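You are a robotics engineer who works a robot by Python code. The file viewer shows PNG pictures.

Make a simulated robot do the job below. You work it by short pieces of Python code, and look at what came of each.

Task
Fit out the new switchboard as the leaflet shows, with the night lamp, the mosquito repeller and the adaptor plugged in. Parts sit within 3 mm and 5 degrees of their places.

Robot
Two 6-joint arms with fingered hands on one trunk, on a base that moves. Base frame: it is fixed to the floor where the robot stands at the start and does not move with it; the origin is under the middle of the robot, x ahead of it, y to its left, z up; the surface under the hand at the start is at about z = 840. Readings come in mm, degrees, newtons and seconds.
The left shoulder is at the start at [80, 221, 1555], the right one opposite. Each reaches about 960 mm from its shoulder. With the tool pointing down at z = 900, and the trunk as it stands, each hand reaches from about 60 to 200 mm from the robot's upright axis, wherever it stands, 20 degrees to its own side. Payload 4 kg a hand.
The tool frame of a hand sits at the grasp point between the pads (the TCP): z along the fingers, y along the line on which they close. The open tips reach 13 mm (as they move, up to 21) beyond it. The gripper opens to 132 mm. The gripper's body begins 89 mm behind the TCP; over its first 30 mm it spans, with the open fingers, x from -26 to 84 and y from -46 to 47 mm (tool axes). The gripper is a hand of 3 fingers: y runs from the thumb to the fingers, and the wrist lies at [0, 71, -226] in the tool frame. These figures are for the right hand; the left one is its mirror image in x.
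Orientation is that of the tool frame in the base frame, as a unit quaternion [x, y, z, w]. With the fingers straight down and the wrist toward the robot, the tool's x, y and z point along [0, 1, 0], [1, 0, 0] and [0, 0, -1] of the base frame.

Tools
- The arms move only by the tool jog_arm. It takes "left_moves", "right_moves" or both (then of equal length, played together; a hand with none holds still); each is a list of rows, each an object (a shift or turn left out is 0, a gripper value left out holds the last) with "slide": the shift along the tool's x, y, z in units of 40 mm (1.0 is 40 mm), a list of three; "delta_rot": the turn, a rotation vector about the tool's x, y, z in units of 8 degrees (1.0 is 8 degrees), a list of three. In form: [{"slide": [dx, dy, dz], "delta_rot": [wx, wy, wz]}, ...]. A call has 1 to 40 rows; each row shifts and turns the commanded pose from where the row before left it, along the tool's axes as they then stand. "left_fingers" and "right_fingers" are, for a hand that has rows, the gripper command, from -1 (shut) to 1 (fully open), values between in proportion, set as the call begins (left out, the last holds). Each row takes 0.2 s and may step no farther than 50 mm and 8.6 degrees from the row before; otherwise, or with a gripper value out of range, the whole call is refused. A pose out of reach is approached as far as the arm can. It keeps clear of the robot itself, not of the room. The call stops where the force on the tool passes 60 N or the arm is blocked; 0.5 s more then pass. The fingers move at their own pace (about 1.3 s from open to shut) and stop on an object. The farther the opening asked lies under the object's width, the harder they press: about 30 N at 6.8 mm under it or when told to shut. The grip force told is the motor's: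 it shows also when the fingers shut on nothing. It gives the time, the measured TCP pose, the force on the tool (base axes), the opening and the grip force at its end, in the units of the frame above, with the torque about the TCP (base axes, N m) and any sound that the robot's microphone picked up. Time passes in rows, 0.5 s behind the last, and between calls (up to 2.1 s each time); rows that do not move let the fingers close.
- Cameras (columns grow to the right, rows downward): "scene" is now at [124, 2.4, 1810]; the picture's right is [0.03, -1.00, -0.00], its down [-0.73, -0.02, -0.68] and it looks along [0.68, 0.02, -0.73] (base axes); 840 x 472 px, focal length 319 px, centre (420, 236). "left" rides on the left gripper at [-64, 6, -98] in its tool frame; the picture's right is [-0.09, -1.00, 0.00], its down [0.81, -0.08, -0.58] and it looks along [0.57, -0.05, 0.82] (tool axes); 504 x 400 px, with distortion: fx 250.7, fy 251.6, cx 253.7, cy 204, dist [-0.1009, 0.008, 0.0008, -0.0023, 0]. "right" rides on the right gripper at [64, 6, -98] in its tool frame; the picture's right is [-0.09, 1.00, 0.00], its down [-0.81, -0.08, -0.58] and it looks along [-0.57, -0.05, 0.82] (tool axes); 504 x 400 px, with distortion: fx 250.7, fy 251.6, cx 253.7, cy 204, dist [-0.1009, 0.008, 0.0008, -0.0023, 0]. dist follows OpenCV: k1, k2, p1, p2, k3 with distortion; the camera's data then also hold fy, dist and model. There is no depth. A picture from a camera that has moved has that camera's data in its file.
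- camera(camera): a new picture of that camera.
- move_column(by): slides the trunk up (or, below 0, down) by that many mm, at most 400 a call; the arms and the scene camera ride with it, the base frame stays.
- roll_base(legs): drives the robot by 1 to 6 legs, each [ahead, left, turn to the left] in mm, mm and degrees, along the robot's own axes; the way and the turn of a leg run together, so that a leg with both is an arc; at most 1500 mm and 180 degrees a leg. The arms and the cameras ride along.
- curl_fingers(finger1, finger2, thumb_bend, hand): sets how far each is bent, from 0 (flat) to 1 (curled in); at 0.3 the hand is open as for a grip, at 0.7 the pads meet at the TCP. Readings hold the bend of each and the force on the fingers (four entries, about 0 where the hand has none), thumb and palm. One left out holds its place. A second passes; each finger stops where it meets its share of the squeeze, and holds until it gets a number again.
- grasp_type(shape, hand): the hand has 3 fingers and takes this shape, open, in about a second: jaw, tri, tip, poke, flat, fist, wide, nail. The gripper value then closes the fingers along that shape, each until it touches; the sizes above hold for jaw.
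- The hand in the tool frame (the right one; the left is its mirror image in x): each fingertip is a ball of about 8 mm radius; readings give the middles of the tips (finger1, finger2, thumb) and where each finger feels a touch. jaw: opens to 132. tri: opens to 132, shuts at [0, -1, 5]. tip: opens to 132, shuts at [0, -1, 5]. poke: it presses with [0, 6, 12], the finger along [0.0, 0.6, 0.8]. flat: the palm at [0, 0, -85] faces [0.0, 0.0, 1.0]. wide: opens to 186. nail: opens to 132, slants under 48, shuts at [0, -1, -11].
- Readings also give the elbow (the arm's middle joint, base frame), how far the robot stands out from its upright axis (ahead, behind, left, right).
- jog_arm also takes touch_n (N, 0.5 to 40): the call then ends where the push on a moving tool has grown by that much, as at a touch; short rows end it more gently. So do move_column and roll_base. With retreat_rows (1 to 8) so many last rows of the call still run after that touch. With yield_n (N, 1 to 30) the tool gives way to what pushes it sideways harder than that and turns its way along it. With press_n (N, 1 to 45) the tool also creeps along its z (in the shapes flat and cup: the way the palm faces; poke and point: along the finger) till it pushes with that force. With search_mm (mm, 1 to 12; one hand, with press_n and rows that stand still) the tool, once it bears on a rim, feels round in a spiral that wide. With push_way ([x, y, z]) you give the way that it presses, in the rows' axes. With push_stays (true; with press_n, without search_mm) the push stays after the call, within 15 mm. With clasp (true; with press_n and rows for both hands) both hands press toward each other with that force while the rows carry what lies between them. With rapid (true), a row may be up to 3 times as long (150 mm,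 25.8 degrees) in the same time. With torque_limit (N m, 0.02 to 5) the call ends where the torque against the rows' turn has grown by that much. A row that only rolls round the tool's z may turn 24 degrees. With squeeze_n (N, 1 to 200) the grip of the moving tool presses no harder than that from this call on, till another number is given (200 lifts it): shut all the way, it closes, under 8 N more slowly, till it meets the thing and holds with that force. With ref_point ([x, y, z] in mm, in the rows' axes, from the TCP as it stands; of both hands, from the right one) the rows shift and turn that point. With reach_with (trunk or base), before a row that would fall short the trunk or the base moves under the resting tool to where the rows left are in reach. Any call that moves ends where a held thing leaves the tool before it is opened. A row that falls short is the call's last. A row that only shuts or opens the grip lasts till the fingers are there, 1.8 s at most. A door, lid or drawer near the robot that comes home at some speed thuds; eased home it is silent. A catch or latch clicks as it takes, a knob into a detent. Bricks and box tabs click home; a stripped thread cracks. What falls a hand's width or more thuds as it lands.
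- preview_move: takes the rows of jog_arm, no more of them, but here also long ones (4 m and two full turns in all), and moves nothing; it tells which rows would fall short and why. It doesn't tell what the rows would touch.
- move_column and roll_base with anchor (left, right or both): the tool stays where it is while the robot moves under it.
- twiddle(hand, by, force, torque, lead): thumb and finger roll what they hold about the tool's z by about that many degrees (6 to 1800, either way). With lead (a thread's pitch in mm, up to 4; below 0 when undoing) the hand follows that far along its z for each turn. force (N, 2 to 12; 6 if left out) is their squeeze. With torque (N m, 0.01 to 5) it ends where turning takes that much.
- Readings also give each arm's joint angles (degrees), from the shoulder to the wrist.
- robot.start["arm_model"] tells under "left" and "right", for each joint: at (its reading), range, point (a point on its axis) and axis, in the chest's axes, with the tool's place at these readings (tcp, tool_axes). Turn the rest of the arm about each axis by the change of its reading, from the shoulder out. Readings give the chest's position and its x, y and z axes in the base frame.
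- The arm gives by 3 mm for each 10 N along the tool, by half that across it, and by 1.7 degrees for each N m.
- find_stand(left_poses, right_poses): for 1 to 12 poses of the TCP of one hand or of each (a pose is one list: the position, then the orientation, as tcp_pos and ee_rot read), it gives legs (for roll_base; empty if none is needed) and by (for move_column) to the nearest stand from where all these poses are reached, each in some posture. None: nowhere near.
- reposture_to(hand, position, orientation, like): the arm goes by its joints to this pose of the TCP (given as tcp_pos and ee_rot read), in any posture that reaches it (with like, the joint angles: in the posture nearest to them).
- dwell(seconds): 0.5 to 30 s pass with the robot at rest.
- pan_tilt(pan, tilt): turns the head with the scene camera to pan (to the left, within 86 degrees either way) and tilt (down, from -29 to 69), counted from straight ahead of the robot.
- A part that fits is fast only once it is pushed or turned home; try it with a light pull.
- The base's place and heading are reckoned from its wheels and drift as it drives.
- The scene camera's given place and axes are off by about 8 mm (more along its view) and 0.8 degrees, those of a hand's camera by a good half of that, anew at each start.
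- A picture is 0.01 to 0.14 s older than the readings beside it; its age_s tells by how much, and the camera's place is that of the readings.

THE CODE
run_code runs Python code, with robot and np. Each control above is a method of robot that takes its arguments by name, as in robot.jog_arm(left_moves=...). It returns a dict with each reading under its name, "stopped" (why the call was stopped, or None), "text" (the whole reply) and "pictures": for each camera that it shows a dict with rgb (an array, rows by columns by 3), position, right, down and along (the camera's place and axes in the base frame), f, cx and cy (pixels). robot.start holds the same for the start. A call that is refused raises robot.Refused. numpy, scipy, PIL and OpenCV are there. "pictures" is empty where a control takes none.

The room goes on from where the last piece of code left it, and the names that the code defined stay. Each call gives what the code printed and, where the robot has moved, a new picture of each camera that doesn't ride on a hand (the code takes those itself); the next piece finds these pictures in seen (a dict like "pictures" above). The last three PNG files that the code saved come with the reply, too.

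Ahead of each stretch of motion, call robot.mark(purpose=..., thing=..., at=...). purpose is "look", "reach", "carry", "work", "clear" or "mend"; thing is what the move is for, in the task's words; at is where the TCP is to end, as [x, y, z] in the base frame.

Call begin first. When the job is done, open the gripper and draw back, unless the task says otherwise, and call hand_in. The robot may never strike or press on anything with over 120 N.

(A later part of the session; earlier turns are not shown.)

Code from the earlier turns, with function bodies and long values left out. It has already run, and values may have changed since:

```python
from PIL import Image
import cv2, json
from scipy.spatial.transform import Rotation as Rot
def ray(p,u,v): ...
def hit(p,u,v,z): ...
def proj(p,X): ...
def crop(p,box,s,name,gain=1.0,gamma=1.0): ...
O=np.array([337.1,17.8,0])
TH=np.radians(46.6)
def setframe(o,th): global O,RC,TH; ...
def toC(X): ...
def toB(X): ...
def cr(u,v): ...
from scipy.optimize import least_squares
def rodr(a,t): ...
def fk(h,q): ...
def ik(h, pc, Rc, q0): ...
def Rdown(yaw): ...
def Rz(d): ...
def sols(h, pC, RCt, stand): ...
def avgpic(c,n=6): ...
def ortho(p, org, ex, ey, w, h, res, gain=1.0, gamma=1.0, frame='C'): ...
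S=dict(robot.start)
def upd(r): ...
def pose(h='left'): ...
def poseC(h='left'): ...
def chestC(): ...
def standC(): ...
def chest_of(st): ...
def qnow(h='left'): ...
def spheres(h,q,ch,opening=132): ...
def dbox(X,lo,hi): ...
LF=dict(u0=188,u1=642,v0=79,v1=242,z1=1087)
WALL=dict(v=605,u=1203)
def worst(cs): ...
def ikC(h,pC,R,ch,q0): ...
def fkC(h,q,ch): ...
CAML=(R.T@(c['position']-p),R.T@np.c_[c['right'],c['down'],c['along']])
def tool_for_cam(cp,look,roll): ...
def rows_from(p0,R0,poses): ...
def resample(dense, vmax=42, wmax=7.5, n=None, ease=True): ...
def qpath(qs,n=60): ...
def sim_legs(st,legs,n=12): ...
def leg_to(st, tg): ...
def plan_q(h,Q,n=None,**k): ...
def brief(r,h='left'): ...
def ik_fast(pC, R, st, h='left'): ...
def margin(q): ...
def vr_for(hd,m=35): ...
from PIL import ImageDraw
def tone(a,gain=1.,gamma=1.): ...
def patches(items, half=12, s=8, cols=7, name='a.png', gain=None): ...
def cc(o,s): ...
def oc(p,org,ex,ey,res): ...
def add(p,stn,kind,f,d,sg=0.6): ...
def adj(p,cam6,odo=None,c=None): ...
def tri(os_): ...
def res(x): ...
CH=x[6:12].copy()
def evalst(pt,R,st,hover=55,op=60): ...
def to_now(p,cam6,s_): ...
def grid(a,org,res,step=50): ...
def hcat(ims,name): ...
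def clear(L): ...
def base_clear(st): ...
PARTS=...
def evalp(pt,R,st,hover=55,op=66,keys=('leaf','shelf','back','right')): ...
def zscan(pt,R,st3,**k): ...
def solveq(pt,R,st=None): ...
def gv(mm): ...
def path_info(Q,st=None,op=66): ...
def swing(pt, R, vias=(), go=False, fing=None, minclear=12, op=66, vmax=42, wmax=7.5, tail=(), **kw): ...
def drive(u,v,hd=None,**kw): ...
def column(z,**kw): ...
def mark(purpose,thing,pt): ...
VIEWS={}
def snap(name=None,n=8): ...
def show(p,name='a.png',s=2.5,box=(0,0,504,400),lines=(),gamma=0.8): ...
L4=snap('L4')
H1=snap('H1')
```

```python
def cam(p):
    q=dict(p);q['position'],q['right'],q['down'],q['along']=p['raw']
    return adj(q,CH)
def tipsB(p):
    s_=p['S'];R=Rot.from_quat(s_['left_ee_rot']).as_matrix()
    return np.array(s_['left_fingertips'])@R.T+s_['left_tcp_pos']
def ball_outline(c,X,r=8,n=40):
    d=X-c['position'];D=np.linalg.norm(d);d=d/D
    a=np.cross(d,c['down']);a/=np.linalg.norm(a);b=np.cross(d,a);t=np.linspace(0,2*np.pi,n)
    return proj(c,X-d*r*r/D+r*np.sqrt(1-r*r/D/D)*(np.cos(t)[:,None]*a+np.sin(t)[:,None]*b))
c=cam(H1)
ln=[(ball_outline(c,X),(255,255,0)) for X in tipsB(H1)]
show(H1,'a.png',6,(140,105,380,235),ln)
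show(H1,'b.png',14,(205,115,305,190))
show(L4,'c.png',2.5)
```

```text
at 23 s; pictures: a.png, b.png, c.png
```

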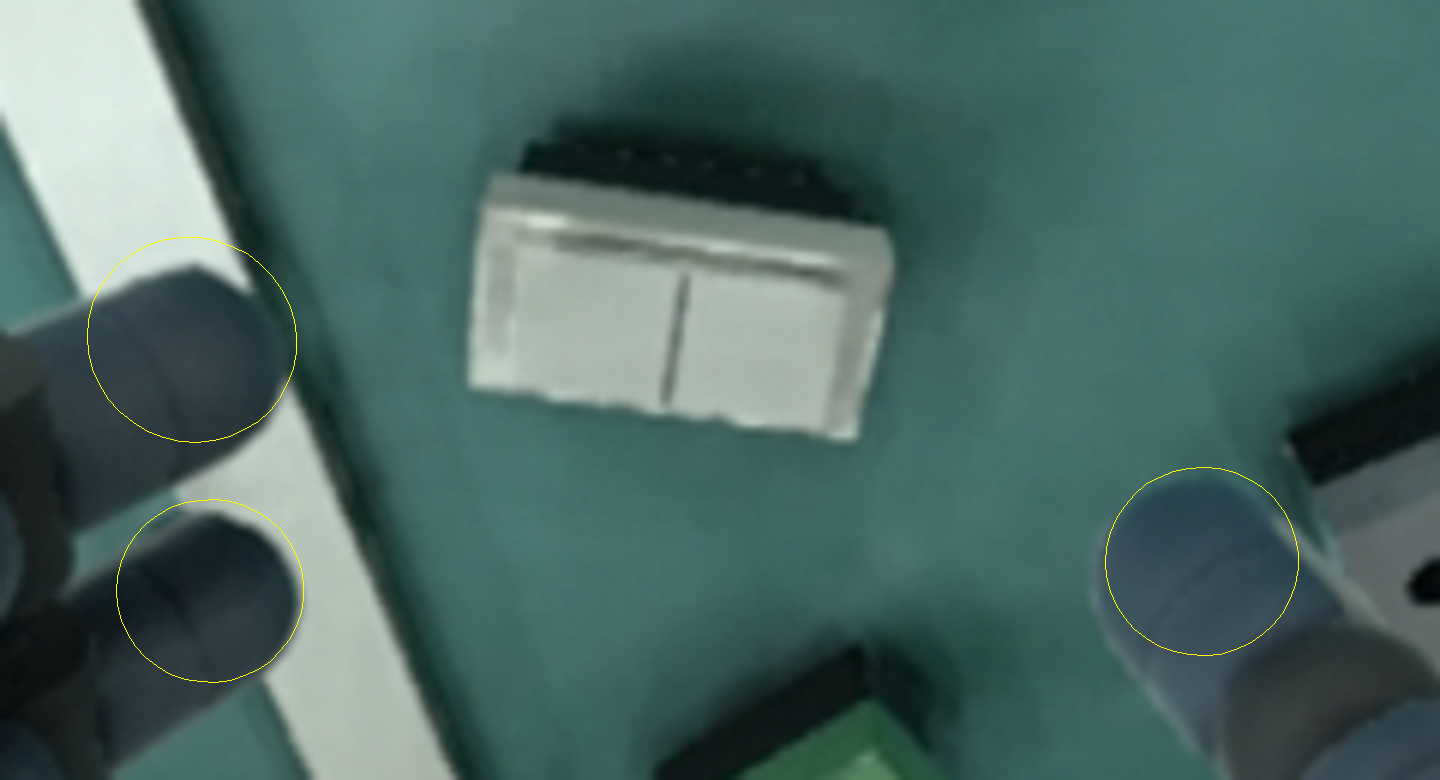

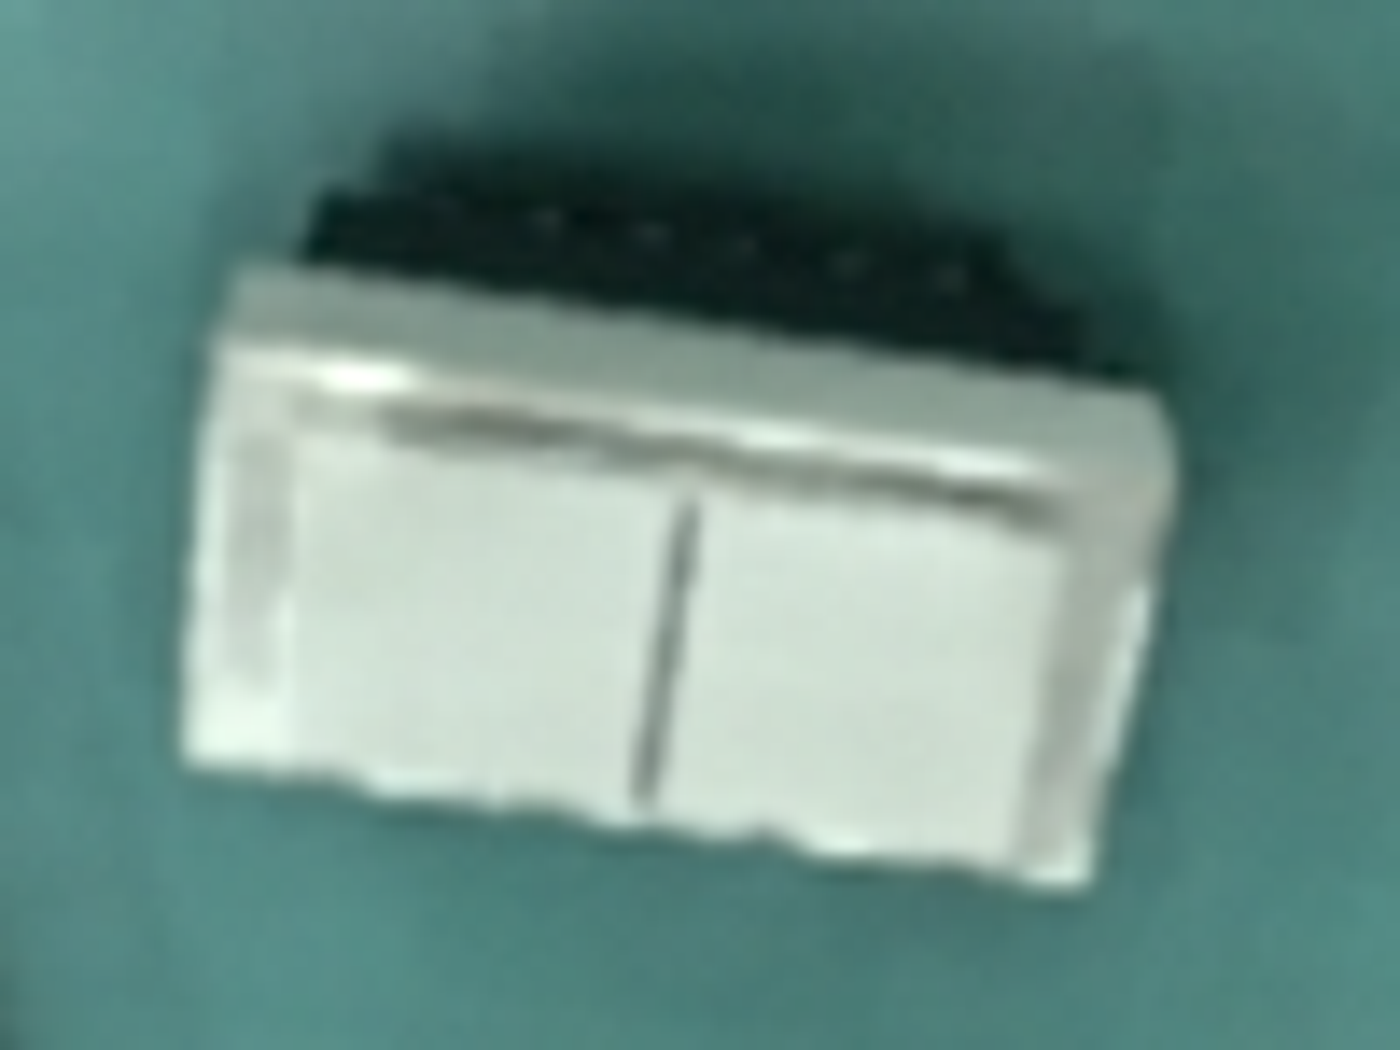

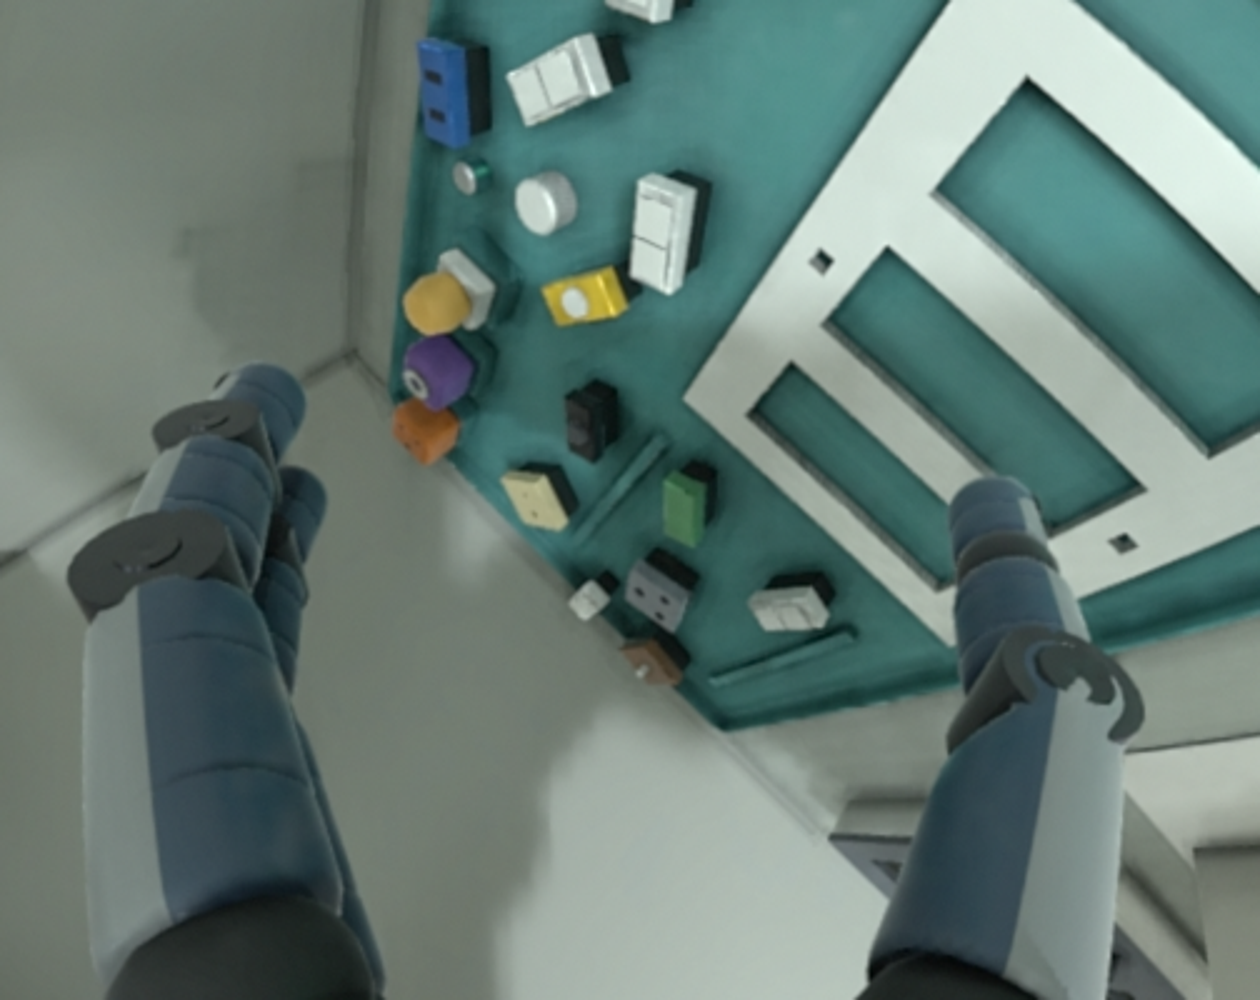

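```python
from scipy.ndimage import map_coordinates, gaussian_filter1d
def toBp(p,X):
    o,th=p['frame'];M=np.array([[np.sin(th),np.cos(th),0],[-np.cos(th),np.sin(th),0],[0,0,1]])
    return np.array(X,float)@M.T+o
def camx(p,ch6):
    q=dict(p);q['position'],q['right'],q['down'],q['along']=p['raw'];return adj(q,ch6)
def segs(L,step=3.,trim=1.5):
    # list of (a,b,polarity,n) -> points, tangents
    Pp=[];T=[];G=[]
    for a,b,pol,n in L:
        a=np.array(a,float);b=np.array(b,float);d=b-a;ln=np.linalg.norm(d);t=np.linspace(trim,ln-trim,n)
        Pp.append(a+t[:,None]*d/ln);T.append(np.tile(d/ln,(n,1)));G.append(np.full(n,pol))
    return np.concatenate(Pp),np.concatenate(T),np.concatenate(G)
def rect(cx,cy,w,h,z,pol,nx,ny,sides='NESW'):
    # counter-clockwise from above; pol +1: inside brighter, -1: inside darker, 0: either
    x0,x1,y0,y1=cx-w/2,cx+w/2,cy-h/2,cy+h/2
    D=dict(S=((x0,y0,z),(x1,y0,z),pol,nx),E=((x1,y0,z),(x1,y1,z),pol,ny),N=((x1,y1,z),(x0,y1,z),pol,nx),W=((x0,y1,z),(x0,y0,z),pol,ny))
    return [D[k] for k in sides]
def finger_mask(p,c,grow=3):
    s_=p['S'];R=Rot.from_quat(s_['left_ee_rot']).as_matrix();t=np.array(s_['left_tcp_pos']);m=np.zeros((400,504),np.uint8)
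    for i,tp in enumerate(s_['left_fingertips']):
        tp=np.array(tp);sg=1 if i<2 else -1;o=abs(tp[1])
        ch_=[(tp,8),(np.array([tp[0],sg*(o*.79+19),-12.]),10),(np.array([tp[0],sg*(o*.52+35),-36.]),13),(np.array([tp[0],sg*34,-85.]),13)]
        for (a,ra),(b,rb) in zip(ch_[:-1],ch_[1:]):
            for k in np.linspace(0,1,8):
                uv=ball_outline(c,R@(a+(b-a)*k)+t,ra+(rb-ra)*k,20)
                if np.abs(uv).max()<1500: cv2.fillConvexPoly(m,uv.round().astype(np.int32),1)
    return cv2.dilate(m,np.ones((2*grow+1,2*grow+1),np.uint8))
def find_edges(p,uv,nrm,pol,R,mask=None,thr=2.0,chan=None):
    t=np.arange(-R-1,R+1.01,.25);img=p['rgb'];tan=np.c_[-nrm[:,1],nrm[:,0]]
    pr=0
    for o in(-1,0,1):
        X=uv[:,None,:]+t[None,:,None]*nrm[:,None,:]+o*tan[:,None,:]
        pr=pr+np.stack([map_coordinates(img[...,k],[X[...,1],X[...,0]],order=1,mode='nearest') for k in range(3)],-1)/3
    g=gaussian_filter1d(pr,2.2,axis=1,order=1)*4
    gl=g.mean(-1) if chan is None else g@np.array(chan);gm=np.sqrt((g**2).mean(-1))
    sc=np.where(pol[:,None]==0,gm,gl*pol[:,None])
    pk=(sc[:,1:-1]>sc[:,:-2])&(sc[:,1:-1]>=sc[:,2:])&(np.abs(t[1:-1])<=R)
    w=np.where(pk,sc[:,1:-1]*np.exp(-.5*(t[1:-1]/(R*.9))**2),0);i=w.argmax(1)+1;ii=np.arange(len(uv))
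    a,b,c_=sc[ii,i-1],sc[ii,i],sc[ii,i+1];off=t[i]+.25*.5*(a-c_)/np.minimum(a-2*b+c_,-1e-6)
    ok=(w.max(1)>thr)&(uv[:,0]>3)&(uv[:,0]<500)&(uv[:,1]>3)&(uv[:,1]<396)
    if mask is not None: ok&=mask[np.clip(uv[:,1].round().astype(int),0,399),np.clip(uv[:,0].round().astype(int),0,503)]==0
    return uv+np.where(ok,off,0)[:,None]*nrm,ok,b
def edge_fit(model,x0,prior=None,Rs=(8,5,3,2,1.5),sg=.35,thr=2.0,chan=None):
    # model(x) -> list of (pic,cam,XB,TB,pol,mask)
    x=np.array(x0,float)
    for R in Rs:
        T=[]
        for p,c,X,Tn,pol,mask in model(x):
            uv=proj(c,X);d=proj(c,X+Tn*.3)-uv;d/=np.linalg.norm(d,axis=1)[:,None];nrm=np.c_[d[:,1],-d[:,0]]  # points to the inside of a ccw outline seen from above
            f,ok,st_=find_edges(p,uv,nrm,pol,R,mask,thr,chan)
            D=X-c['position'];ok&=np.linalg.norm(D,axis=1)<2*(D@c['along'])
            T.append((f,nrm,ok))
        def rs(x):
            r=[(((proj(m[1],m[2])-f)*nrm).sum(1))[ok]/sg for m,(f,nrm,ok) in zip(model(x),T)]
            return np.r_[np.concatenate(r),prior(x) if prior else []]
        nd=sum(t[2].sum() for t in T);fs=max(1,R/3/sg*.5)
        def rr_(x):
            r=rs(x);z=r[:nd]/fs;r[:nd]=np.sign(z)*fs*np.sqrt(np.log1p(z*z));return r
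        so=least_squares(rr_,x,max_nfev=15);x=so.x
    r=rs(x)[:nd]*sg
    sd=np.sqrt(np.diag(np.linalg.pinv(so.jac.T@so.jac)))
    return x,sd,dict(n=int(nd),N=sum(len(t[2]) for t in T),mad=round(float(np.median(np.abs(r))),2),inl=round(float((np.abs(r)<.8).mean()),2)),T
def draw_fit(model,x,T,name='a.png',s=2.5,box=None,idx=None):
    ims=[]
    for k,(m,(f,nrm,ok)) in enumerate(zip(model(x),T)):
        if idx is not None and k not in idx: continue
        uv=proj(m[1],m[2]);bx=box
        if bx is None:
            lo=np.clip(uv[ok].min(0)-14,0,[504,400]);hi=np.clip(uv[ok].max(0)+14,0,[504,400]);bx=tuple(int(v) for v in(*lo,*hi))
        sc=min(s,700/(bx[2]-bx[0])) if len(T)>1 and idx is None else s
        im=show(m[0],None,sc,bx);d=ImageDraw.Draw(im);r=((uv-f)*nrm).sum(1)
        for (u,v),o,r_ in zip(uv,ok,r):
            X,Y=(u-bx[0]+.5)*sc,(v-bx[1]+.5)*sc
            d.rectangle([X-1,Y-1,X,Y],fill=(0,0,255) if not o else((255,0,0) if abs(r_)<.8 else(255,255,0)))
        ims.append(im)
    if name: hcat(ims,name)
    return ims
def place(L,u,v,z,yaw):
    X,T,G=segs(L);M=Rz(yaw);return X@M.T+[u,v,z],T@M.T,G
def item(p,c,XTG,mask=None):
    X,T,G=XTG;XB=toBp(p,X);return (p,c,XB,toBp(p,X+T)-XB,G,mask)
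def plate_segs(W,Hh,w,h,pt):
    L=rect(0,0,W,Hh,0,1,30,30)
    for k in(-1,0,1): L+=rect(0,k*pt,w,h,0,-1,20,8)
    return L
MK={k:finger_mask(VIEWS[k],cam(VIEWS[k])) for k in VIEWS}
def mplate(x):
    XTG=place(plate_segs(*x[4:9]),*x[:4])
    return [item(VIEWS[k],camx(VIEWS[k],x[9:15]),XTG,MK[k]) for k in('L4','H1')]
for nm,p,uvs in [('L4',L4,[(684,398),(955,648),(1027,77),(934,193),(1210,456),(792,362),(748,413)]),('H1',H1,[(363,153),(573,672),(342,294),(212,330),(497,625)])]:
    print([toC(hit(cam(p),u/2.5-.5,v/2.5-.5,850)).round(1).tolist()[:2] for u,v in uvs])
print(toC(tri([(cam(L4),(684/2.5-.5,398/2.5-.5)),(cam(H1),(573/2.5-.5,672/2.5-.5))])),toC(tri([(cam(L4),(792/2.5-.5,362/2.5-.5)),(cam(H1),(395/2.5-.5,637/2.5-.5))])))
```

```text
[[912.7, 299.5], [709.9, 284.3], [894.9, 89.5], [891.0, 134.2], [755.9, 124.9], [884.4, 230.5], [881.8, 273.3]]
[[715.6, 282.9], [918.5, 295.8], [749.9, 263.0], [752.5, 217.5], [886.2, 271.1]]
[913.  296.7 853.6] [884.5 228.2 853.1]
at 23 s; pictures: none, as the robot has not moved
```

```python
np.set_printoptions(precision=2)
x0=np.r_[821.5,175,853,3.9,200,230,135,45,70,CH]
xp,sd,inf,T=edge_fit(mplate,x0,lambda x:x[9:15]/[3,3,4,.3,.3,.3],Rs=(7,5,3,2,1.5))
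print(xp,sd,inf,sep='\n');draw_fit(mplate,xp,T)
```

```text
[820.97 177.26 852.2    3.39 199.18 229.23 135.3   46.12  69.59   2.78
  -0.86  -3.13  -0.1   -0.91  -0.07]
[0.54 1.21 3.36 0.14 0.54 0.44 0.38 0.11 0.13 1.32 1.8  2.82 0.05 0.11
 0.12]
{'n': 336, 'N': 576, 'mad': 0.07, 'inl': 1.0}
at 23 s; pictures: a.png
```

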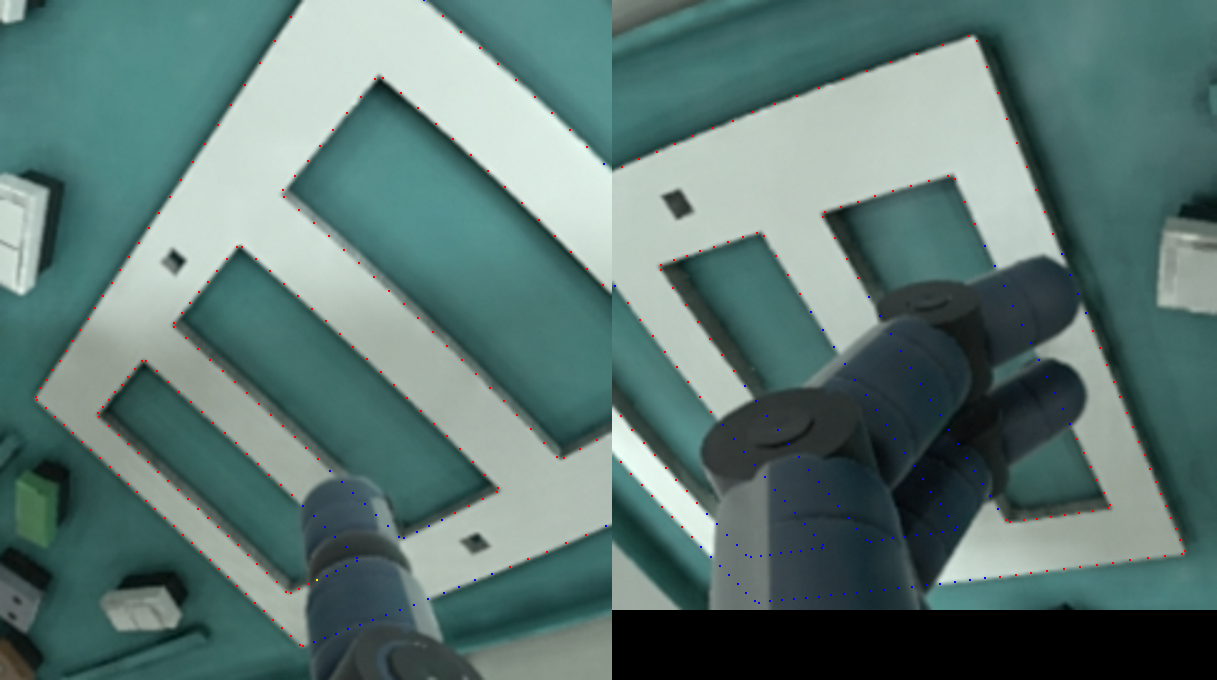

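```python
def tip_items(p,c,r=8.0,n=12,span=80):
    s_=p['S'];R=Rot.from_quat(s_['left_ee_rot']).as_matrix();t=np.array(s_['left_tcp_pos']);Xs=[];Ts=[]
    for i,tp in enumerate(s_['left_fingertips']):
        tp=np.array(tp,float);sg=1 if i<2 else -1;o=abs(tp[1]);tp[0]=(-12,12,0)[i]
        X=R@tp+t;back=R@(np.array([tp[0],sg*(o*.79+19),-12.])-tp)
        d=X-c['position'];D=np.linalg.norm(d);d/=D
        a=-(back-d*(back@d));a/=np.linalg.norm(a);b=np.cross(a,d);th=np.radians(np.linspace(-span,span,n))
        Xs.append(X-d*r*r/D+r*np.sqrt(1-r*r/D/D)*(np.cos(th)[:,None]*a+np.sin(th)[:,None]*b));Ts.append(-np.sin(th)[:,None]*a+np.cos(th)[:,None]*b)
    X=np.concatenate(Xs);return (p,c,X,np.concatenate(Ts),np.zeros(len(X)),None)
def m2(x):
    return mplate(x)+[tip_items(VIEWS[k],camx(VIEWS[k],x[9:15]),x[15]) for k in('L4','H1')]
xp2,sd,inf,T=edge_fit(m2,np.r_[xp,7.8],lambda x:np.r_[x[9:15]/[3,3,4,.3,.3,.3],(x[8]-70)/.3],Rs=(6,4,3,2))
print(xp2,sd,inf,sep='\n');draw_fit(m2,xp2,T,idx=[2,3],s=2.2,box=(70,120,430,260))
ims=draw_fit(m2,xp2,T,None,idx=[2,3],s=4,box=(70,130,430,245))
o=Image.new('RGB',(1440,920));o.paste(ims[0],(0,0));o.paste(ims[1],(0,460));o.save('a.png')
```

```text
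[821.88 176.84 850.7    3.77 199.93 229.59 135.85  46.2   69.71   1.58
  -2.17  -2.79  -0.19  -0.6   -0.33   8.52]
[0.15 0.12 0.22 0.05 0.17 0.16 0.14 0.07 0.05 0.1  0.14 0.24 0.04 0.03
 0.04 0.09]
{'n': 394, 'N': 648, 'mad': 0.1, 'inl': 0.94}
at 23 s; pictures: a.png
```

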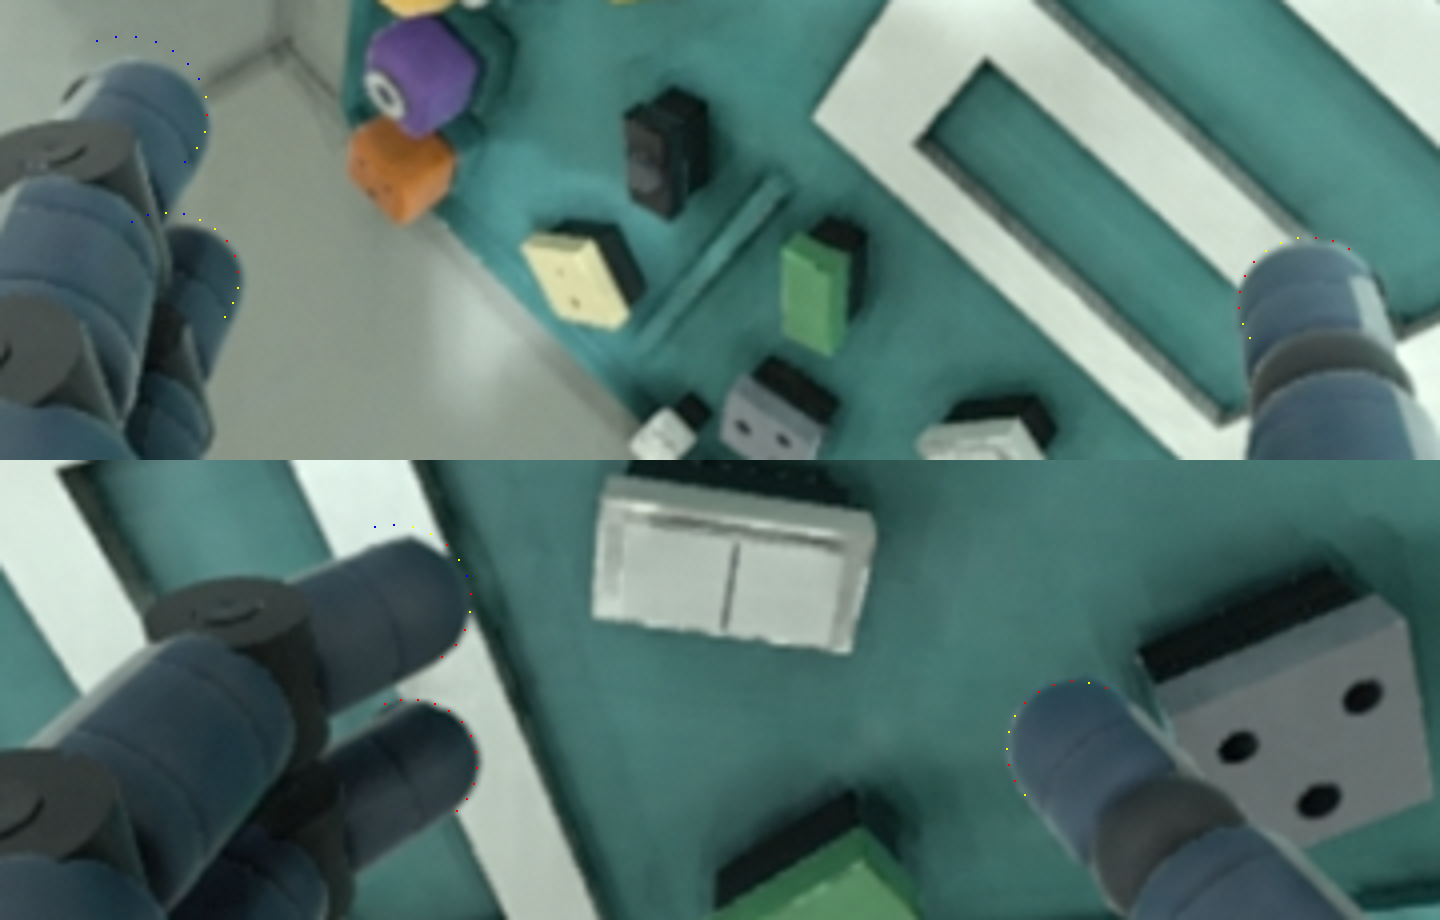

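```python
CH=xp2[9:15].copy()
BOXV=np.array([[x_,y_,z_] for z_ in(0,1) for x_,y_ in[(-.5,-.5),(.5,-.5),(.5,.5),(-.5,.5)]])
def hull_edges(campos_local,L,W,z0,z1,inner=False):
    # silhouette edges (vertex index pairs, ccw seen from the camera) of a box seen from campos_local
    V=BOXV*[L,W,z1-z0]+[0,0,z0];d=V.mean(0)-campos_local;d/=np.linalg.norm(d)
    a=np.cross(d,[0.3,1,0.1]);a/=np.linalg.norm(a);b=np.cross(a,d)
    Y=V-campos_local;uv=np.c_[Y@a,Y@b]/(Y@d)[:,None]
    from scipy.spatial import ConvexHull
    h=list(ConvexHull(uv).vertices)
    if np.cross(a,b)@d>0: h=h[::-1]
    return [(h[i],h[(i+1)%len(h)]) for i in range(len(h))]
def box_segs(E,L,W,z0,z1,pol,dens=.6,ref=(45,22,8)):
    V=BOXV*[L,W,z1-z0]+[0,0,z0];Vr=BOXV*ref
    return [(V[i],V[j],pol,max(2,int(np.linalg.norm(Vr[i]-Vr[j])*dens))) for i,j in E]
def camC(p,c=None):
    c=cam(p) if c is None else c;o,th=p['frame'];M=np.array([[np.sin(th),np.cos(th),0],[-np.cos(th),np.sin(th),0],[0,0,1]])
    return (c['position']-o)@M
def fit_box(views,x0,free,pol=0,Rs=(7,5,3,2,1.5),chan=None,thr=2.):
    # x: u,v,ztop,yaw,L,W,thick
    x0=np.array(x0,float);cs=[cam(p) for p in views];mk=[finger_mask(p,c,2) for p,c in zip(views,cs)]
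    for rep,rs_ in enumerate((Rs,Rs[-3:])):
        E=[hull_edges(Rz(x0[3]).T@(camC(p,c)-x0[:3]),x0[4],x0[5],-x0[6],0) for p,c in zip(views,cs)];ref=x0[4:7].copy()
        def model(y):
            x=x0.copy();x[free]=y
            return [item(p,c,place(box_segs(e_,x[4],x[5],-x[6],0,pol,ref=ref),*x[:4]),m) for p,c,e_,m in zip(views,cs,E,mk)]
        y,sd,inf,T=edge_fit(model,x0[free],None,rs_,chan=chan,thr=thr);x0[free]=y
    return x0,sd,inf,(model,y,T)
print(toC(hit(cam(H1),632/2.5-.5,402/2.5-.5,869)),toC(hit(cam(L4),790/2.5-.5,617/2.5-.5,869)))
ims=[]
for nm,x0,pol in [('sw1',(779,345,868,76,45,22,8),1),('sw2',(962,221,868,113,45,22,8),1),('green',(865,352,868,113,45,22,8),1),('gsock',(832,452,868,15,45,45,8),1)]:
    xx,sd,inf,dbg=fit_box([H1,L4],x0,list(range(7)),pol);print(nm,xx,sd,inf)
    ims+=draw_fit(*dbg,None,s=4)
def sheet(ims,name,W=1450):
    o=Image.new('RGB',(W,2500));x0=y0=h=0
    for i in ims:
        if x0+i.width>W: x0=0;y0+=h+3;h=0
        o.paste(i,(x0,y0));x0+=i.width+3;h=max(h,i.height)
    o.crop((0,0,W if y0 else x0,y0+h)).save(name)
sheet(ims,'a.png')
```

```text
[786.5  343.47 869.  ] [778.56 345.47 869.  ]
sw1 [783.55 343.94 873.71  72.62  45.12  21.47  11.6 ] [0.05 0.04 0.17 0.16 0.09 0.15 0.28] {'n': 180, 'N': 180, 'mad': 0.14, 'inl': 1.0}
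sw2 [964.07 215.04 874.56 112.45  43.99  21.21  11.81] [0.08 0.09 0.16 0.25 0.2  0.19 0.23] {'n': 158, 'N': 180, 'mad': 0.09, 'inl': 0.99}
green [869.04 347.43 873.61 120.32  44.96  21.77  11.07] [0.09 0.07 0.15 0.23 0.22 0.22 0.28] {'n': 161, 'N': 180, 'mad': 0.13, 'inl': 1.0}
gsock [835.61 445.75 873.01  20.15  45.76  49.97   7.9 ] [0.1  0.3  0.2  0.17 0.28 0.55 0.35] {'n': 187, 'N': 240, 'mad': 0.1, 'inl': 0.91}
at 23 s; pictures: a.png
```

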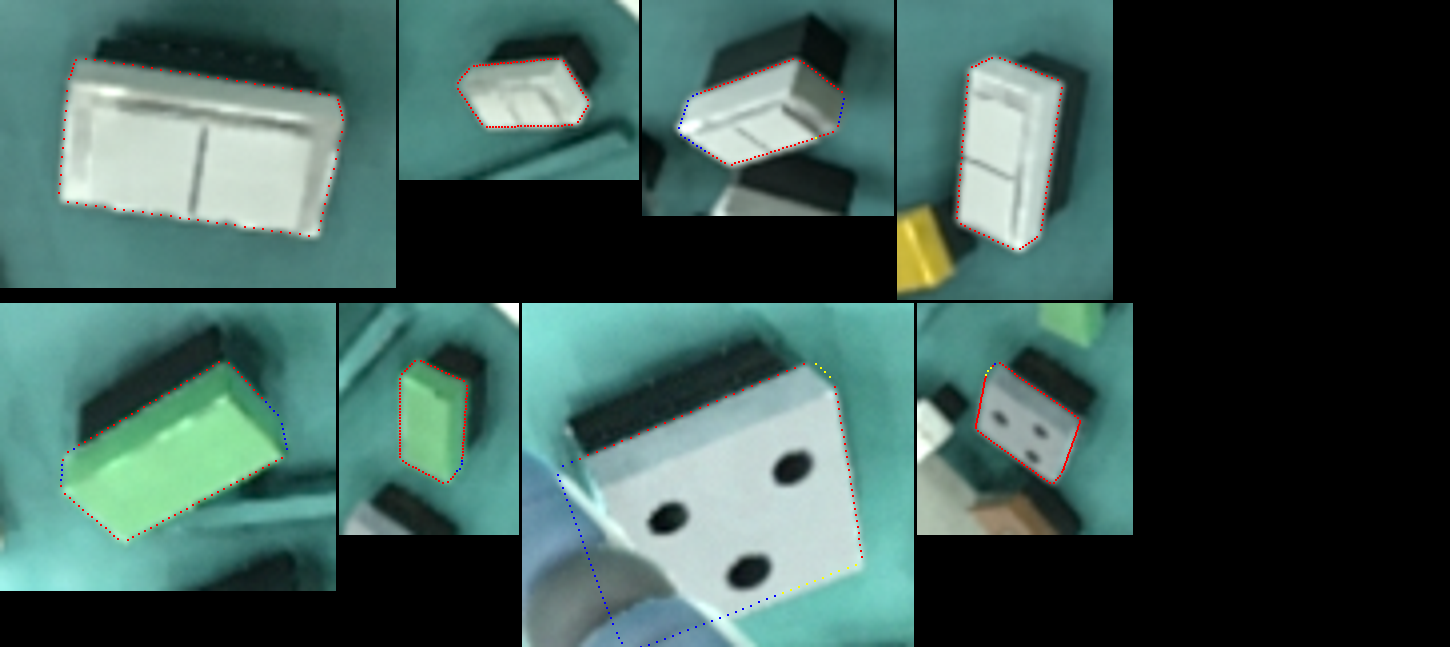

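```python
def line_poses(p0,R0,p1,R1,n):
    rv=Rot.from_matrix(R0.T@R1).as_rotvec()
    return [(p0+(np.array(p1)-p0)*t,R0@Rot.from_rotvec(rv*t).as_matrix()) for t in np.linspace(0,1,n+1)[1:]]
def goto(wps,fing=None,still=0,quiet=False,**kw):
    # wps: list of (pos,R,nrows) in the counter frame, straight between them
    p0,R0=poseC();ps=[];p,R=p0,R0
    for p1,R1,n in wps:
        R1=R if R1 is None else R1
        ps+=line_poses(p,R,p1,R1,n);p,R=np.array(p1,float),R1
    rows=rows_from(p0,R0,ps)+[dict(slide=[0,0,0])]*still
    if fing is not None: kw['left_fingers']=fing
    r=upd(robot.jog_arm(left_moves=rows,**kw))
    if not quiet: brief(r)
    return r
def grip(fing,n=1,**kw):
    r=upd(robot.jog_arm(left_moves=[dict(slide=[0,0,0])]*n,left_fingers=fing,**kw));brief(r)
    print('  tips',S['left_fingertips'],'ff',S['left_finger forces']);return r
def yawof(R): return np.degrees(np.arctan2(R[1,1],R[0,1]))%360
def tiltof(R): return np.degrees(R[:2,2])
g=np.array([783.55,343.9,874.6]);Rg=Rdown(252.6)
mark('reach','white switch',g)
goto([(g+[0,0,25],Rg,1),(g+[0,0,6],Rg,1),(g,Rg,1)])
G1=snap('G1');print(yawof(poseC()[1]),tiltof(poseC()[1]))
xx,sd,inf,dbg=fit_box([G1,H1,L4],(783.55,343.9,873.7,72.6,45,21.6,11.3),list(range(7)),1);print(xx,sd,inf)
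sheet(draw_fit(*dbg,None,s=4)+[show(G1,None,2)],'a.png')
```

```text
t 25.1 stop None pC [783.4  342.77 873.8 ] q [37.5, 20.8, 0.0, 51.5, -20.3, -35.0, -149.3] F [-1.1, 0.5, -0.7] T [0.05, -0.05, -0.01] open 68.0 grip 0.0 stand [ 477.   -354.75   17.49 1578.  ]
252.63492918807282 [0.06 0.25]
[783.43 344.05 872.59  72.78  44.76  21.88  10.6 ] [0.05 0.03 0.12 0.13 0.07 0.13 0.2 ] {'n': 270, 'N': 270, 'mad': 0.2, 'inl': 0.96}
at 25 s; pictures: scene, a.png
```

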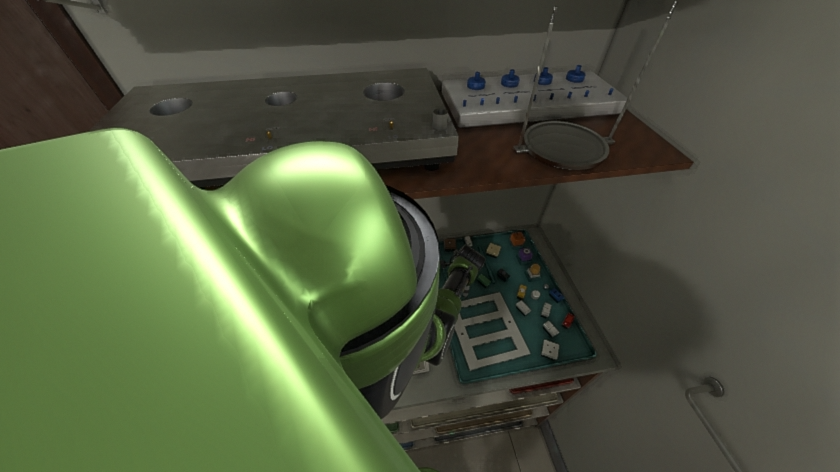

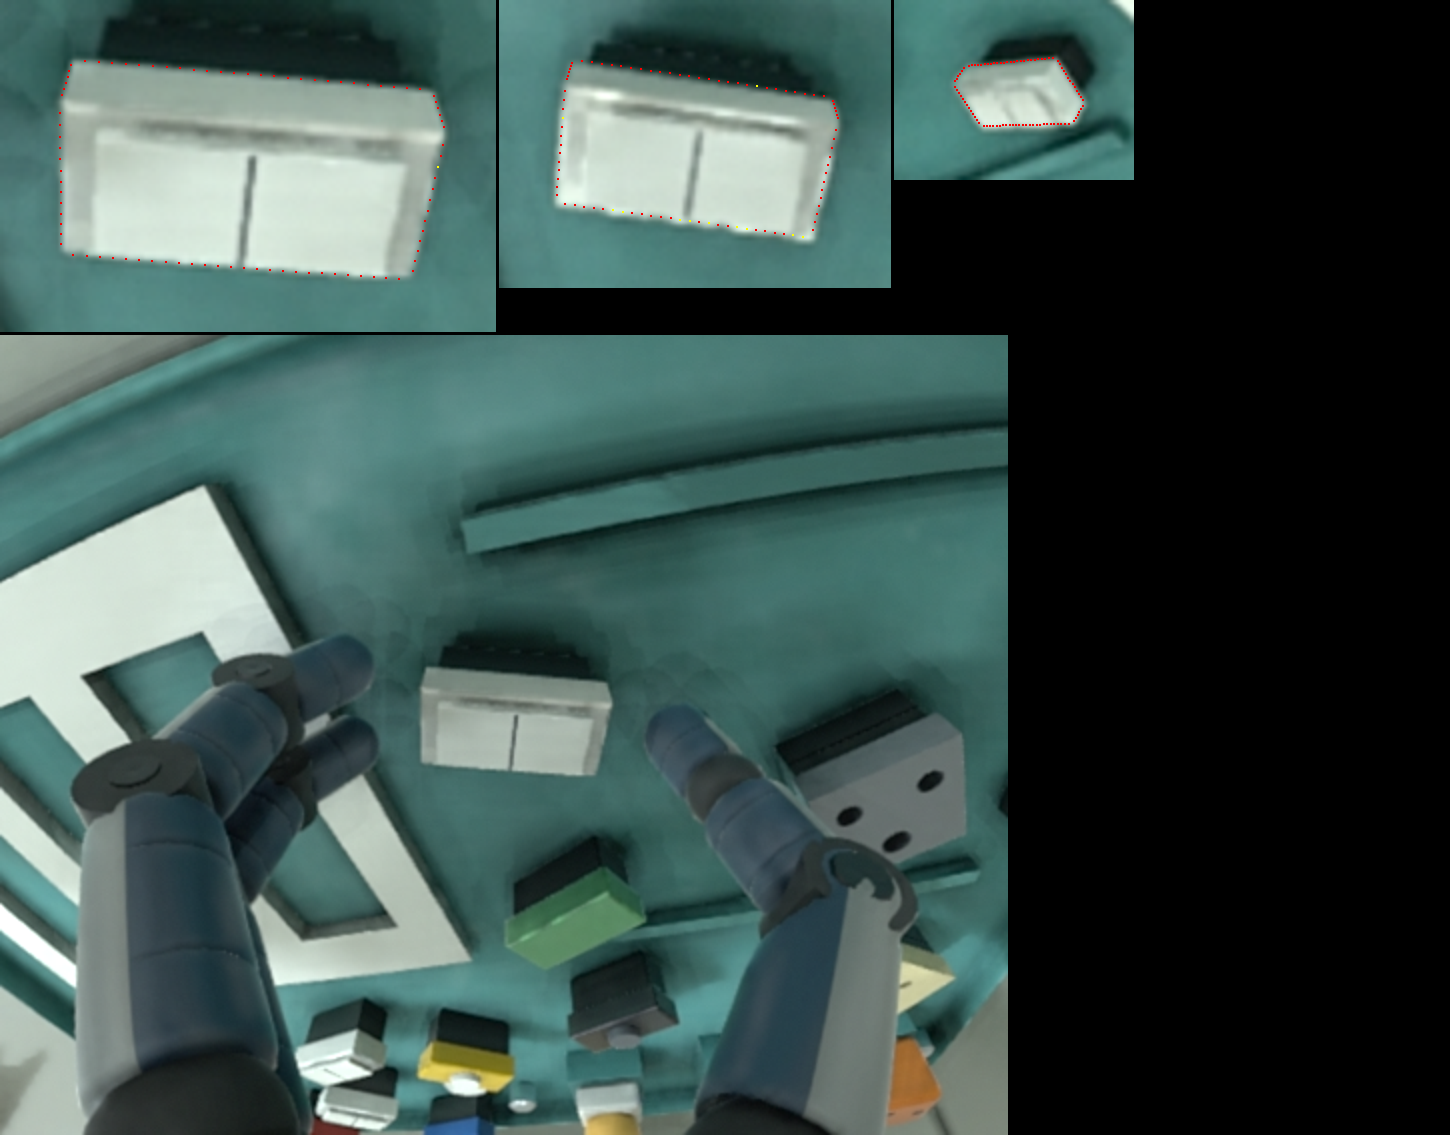

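```python
grip(gv(34),1,squeeze_n=20)
G2=snap('G2')
def fit_held(p,dims,x0=None,pol=1,Rs=(6,4,3,2,1.5),prior=(3,3,1.,2,2,4),chan=None,Rrel=None,grow=1):
    # pose of a held box in the tool frame: centre of its top face (x,y,z) and a small turn; box x along tool y
    L,W,th=dims;c=cam(p);s_=p['S'];R=Rot.from_quat(s_['left_ee_rot']).as_matrix();t=np.array(s_['left_tcp_pos'])
    B0=np.array([[0,1,0],[1,0,0],[0,0,-1.]]) if Rrel is None else Rrel
    x0=np.array([0,0,1,0,0,0.]) if x0 is None else np.array(x0,float);mk=finger_mask(p,c,grow)
    E=hull_edges(B0.T@(R.T@(c['position']-t)-x0[:3]),L,W,-th,0);X,T_,G=segs(box_segs(E,L,W,-th,0,pol,dens=.8,ref=(L,W,th)))
    def model(y):
        M=R@Rot.from_rotvec(np.radians(y[3:])).as_matrix()@B0
        return [(p,c,X@M.T+R@y[:3]+t,T_@M.T,G,mk)]
    y,sd,inf,T=edge_fit(model,x0,lambda y:(y-x0)/np.array(prior),Rs,chan=chan)
    return y,sd,inf,(model,y,T)
D1=(45,21.8,11)
y,sd,inf,dbg=fit_held(G2,D1);print(y,sd,inf);ims=draw_fit(*dbg,None,s=5,box=(150,135,370,245))
p,R=poseC();mark('carry','white switch',(392,420,895))
goto([(p+[0,0,10],R,1),(p+[0,0,40],R,1),(p+[0,0,75],R,1)])
G3=snap('G3');y,sd,inf,dbg=fit_held(G3,D1);print(y,sd,inf,S['left_fingertips']);ims+=draw_fit(*dbg,None,s=5,box=(150,135,370,245))
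sheet(ims,'a.png')
```

```text
t 26.2 stop None pC [783.25 342.64 873.6 ] q [37.5, 20.8, 0.0, 51.5, -20.3, -35.1, -149.3] F [1.2, 0.0, -0.5] T [0.01, 0.0, 0.01] open 41.5 grip 19.5 stand [ 477.   -354.75   17.49 1578.  ]
  tips [[-12.3, 28.5, 4.9], [11.7, 28.3, 4.8], [0.3, -28.8, 3.4]] ff [8.7, 8.9, 0.0, 0.0, 17.8, 0.0]
[ 0.53 -0.23  0.36  0.26 -1.77 -0.39] [0.1  0.07 0.22 0.7  0.95 0.46] {'n': 85, 'N': 122, 'mad': 0.09, 'inl': 0.98}
t 27.3 stop None pC [782.94 342.08 949.1 ] q [37.6, 16.5, 0.0, 70.6, -15.2, -49.2, -156.1] F [-0.1, -0.6, -0.5] T [-0.01, -0.02, -0.03] open 40.9 grip 20.4 stand [ 477.   -354.75   17.49 1578.4 ]
[ 1.24 -0.83  0.56 -0.22 -1.55  0.03] [0.14 0.13 0.38 0.76 1.36 0.49] {'n': 76, 'N': 122, 'mad': 0.09, 'inl': 0.99} [[-12.3, 28.5, 4.9], [11.7, 28.3, 4.8], [0.3, -28.8, 3.4]]
at 27 s; pictures: scene, a.png
```

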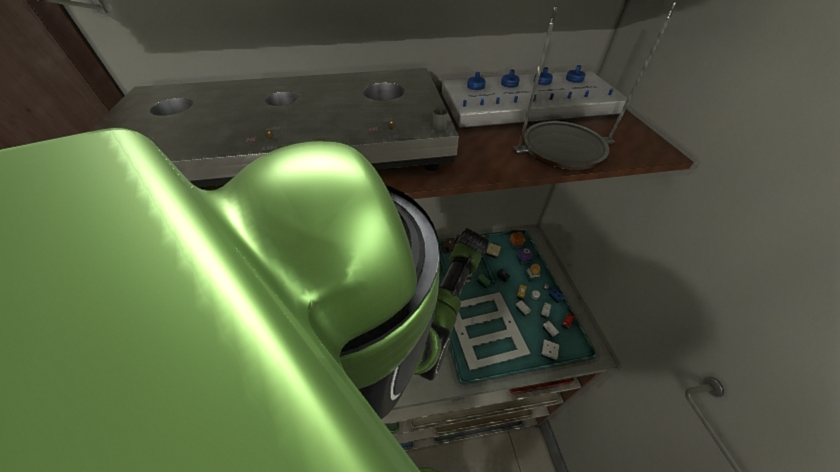

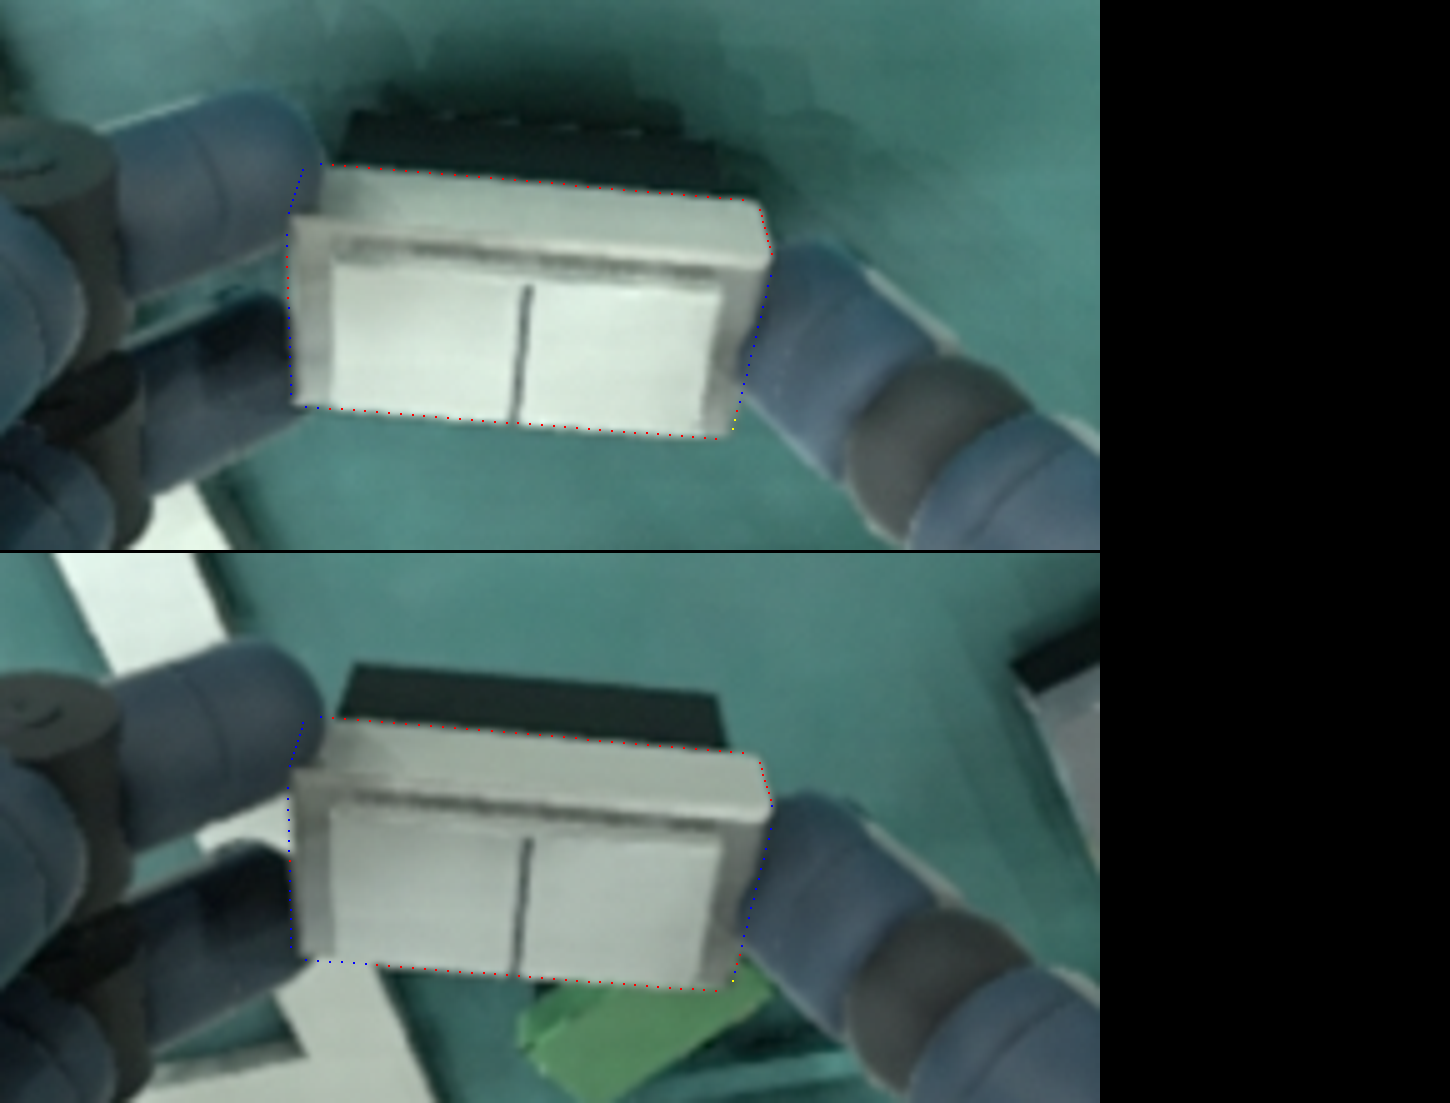

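```python
r=robot.camera(camera='left');print([k for k in r if k!='pictures'],r['text'][:300])
def tcp_from(p):
    pos,a,b,c_=p['raw'];Rc=Rot.from_matrix(np.c_[a,b,c_]).as_matrix();R=Rc@Rot.from_matrix(CAML[1]).as_matrix().T
    return pos-R@CAML[0],R
def fixS(p):
    t,R=tcp_from(p);s_=p['S'];print(np.array(s_['left_tcp_pos'])-t,np.degrees(Rot.from_matrix(R.T@Rot.from_quat(s_['left_ee_rot']).as_matrix()).as_rotvec()))
    s_['left_tcp_pos']=t;s_['left_ee_rot']=Rot.from_matrix(R).as_quat()
for k in VIEWS: fixS(VIEWS[k])
def snap(name=None,n=8):
    ps=[robot.camera(camera='left') for i in range(n)]
    p=dict(ps[-1]['pictures']['left']);p['rgb']=np.mean([x['pictures']['left']['rgb'] for x in ps[1:]],0).astype(np.float32)
    p['frame']=(O.copy(),TH);p['raw']=(p['position'].copy(),p['right'].copy(),p['down'].copy(),p['along'].copy())
    t,R=tcp_from(p);S['left_tcp_pos']=t;S['left_ee_rot']=Rot.from_matrix(R).as_quat();p['S']=dict(S)
    if name: VIEWS[name]=p
    return p
KS=['L4','H1','G1','G3'];MK={k:finger_mask(VIEWS[k],cam(VIEWS[k])) for k in KS}
def m3(x):
    XTG=place(plate_segs(*x[4:9]),*x[:4]);out=[]
    for i,k in enumerate(KS):
        c=camx(VIEWS[k],x[9:15]);out.append(item(VIEWS[k],adj(c,x[16+6*i:22+6*i]),XTG,MK[k]))
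    return out+[tip_items(VIEWS[k],camx(VIEWS[k],x[9:15]),x[15]) for k in('L4','H1','G1')]
xp3,sd,inf,T=edge_fit(m3,np.r_[xp2,np.zeros(24)],lambda x:np.r_[x[9:15]/[3,3,4,.3,.3,.3],(x[8]-70)/.1,x[16:]/np.tile([.3,.3,.3,.08,.08,.08],4)],Rs=(4,3,2))
print(xp3[:16],sd[:16],xp3[16:].reshape(4,6),inf,sep='\n')
swing((392,420,945),Rdown(0))
```

```text
['stopped', 'text', 'taken'] taken
[-0.04 -1.32 -0.63] [-0.04 -0.07  0.05]
[ 0.41  0.47 -0.64] [-0.06 -0.15 -0.06]
[ 0.3  -0.64  0.14] [-0.03  0.04  0.1 ]
[ 0.34 -0.63  0.15] [0.01 0.04 0.12]
[-0.44 -0.29  0.26] [-0.07 -0.13  0.04]
[821.78 176.44 851.16   3.67 199.84 229.82 135.9   46.28  69.85   1.65
  -1.98  -3.57  -0.29  -0.73  -0.24   8.38]
[0.26 0.22 0.33 0.06 0.24 0.22 0.18 0.07 0.06 0.17 0.14 0.21 0.06 0.06
 0.04 0.06]
[[ 0.17 -0.41 -0.18  0.07  0.04  0.04]
 [ 0.05  0.01  0.58  0.07  0.04 -0.09]
 [ 0.1   0.28 -0.68 -0.11 -0.1  -0.01]
 [ 0.17 -0.34 -0.24  0.05  0.02  0.  ]]
{'n': 651, 'N': 1260, 'mad': 0.08, 'inl': 0.94}
({'leaf': (38, 2), 'shelf': (96, 1), 'counter': (74, 6), 'back': (116, 3), 'right': (345, 5)}, 939, 16, [[778, 341, 951], [721, 365, 944], [661, 386, 940], [597, 403, 939], [530, 416, 939], [457, 422, 941]])
16 every row is in reach
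at 27 s; pictures: scene
```

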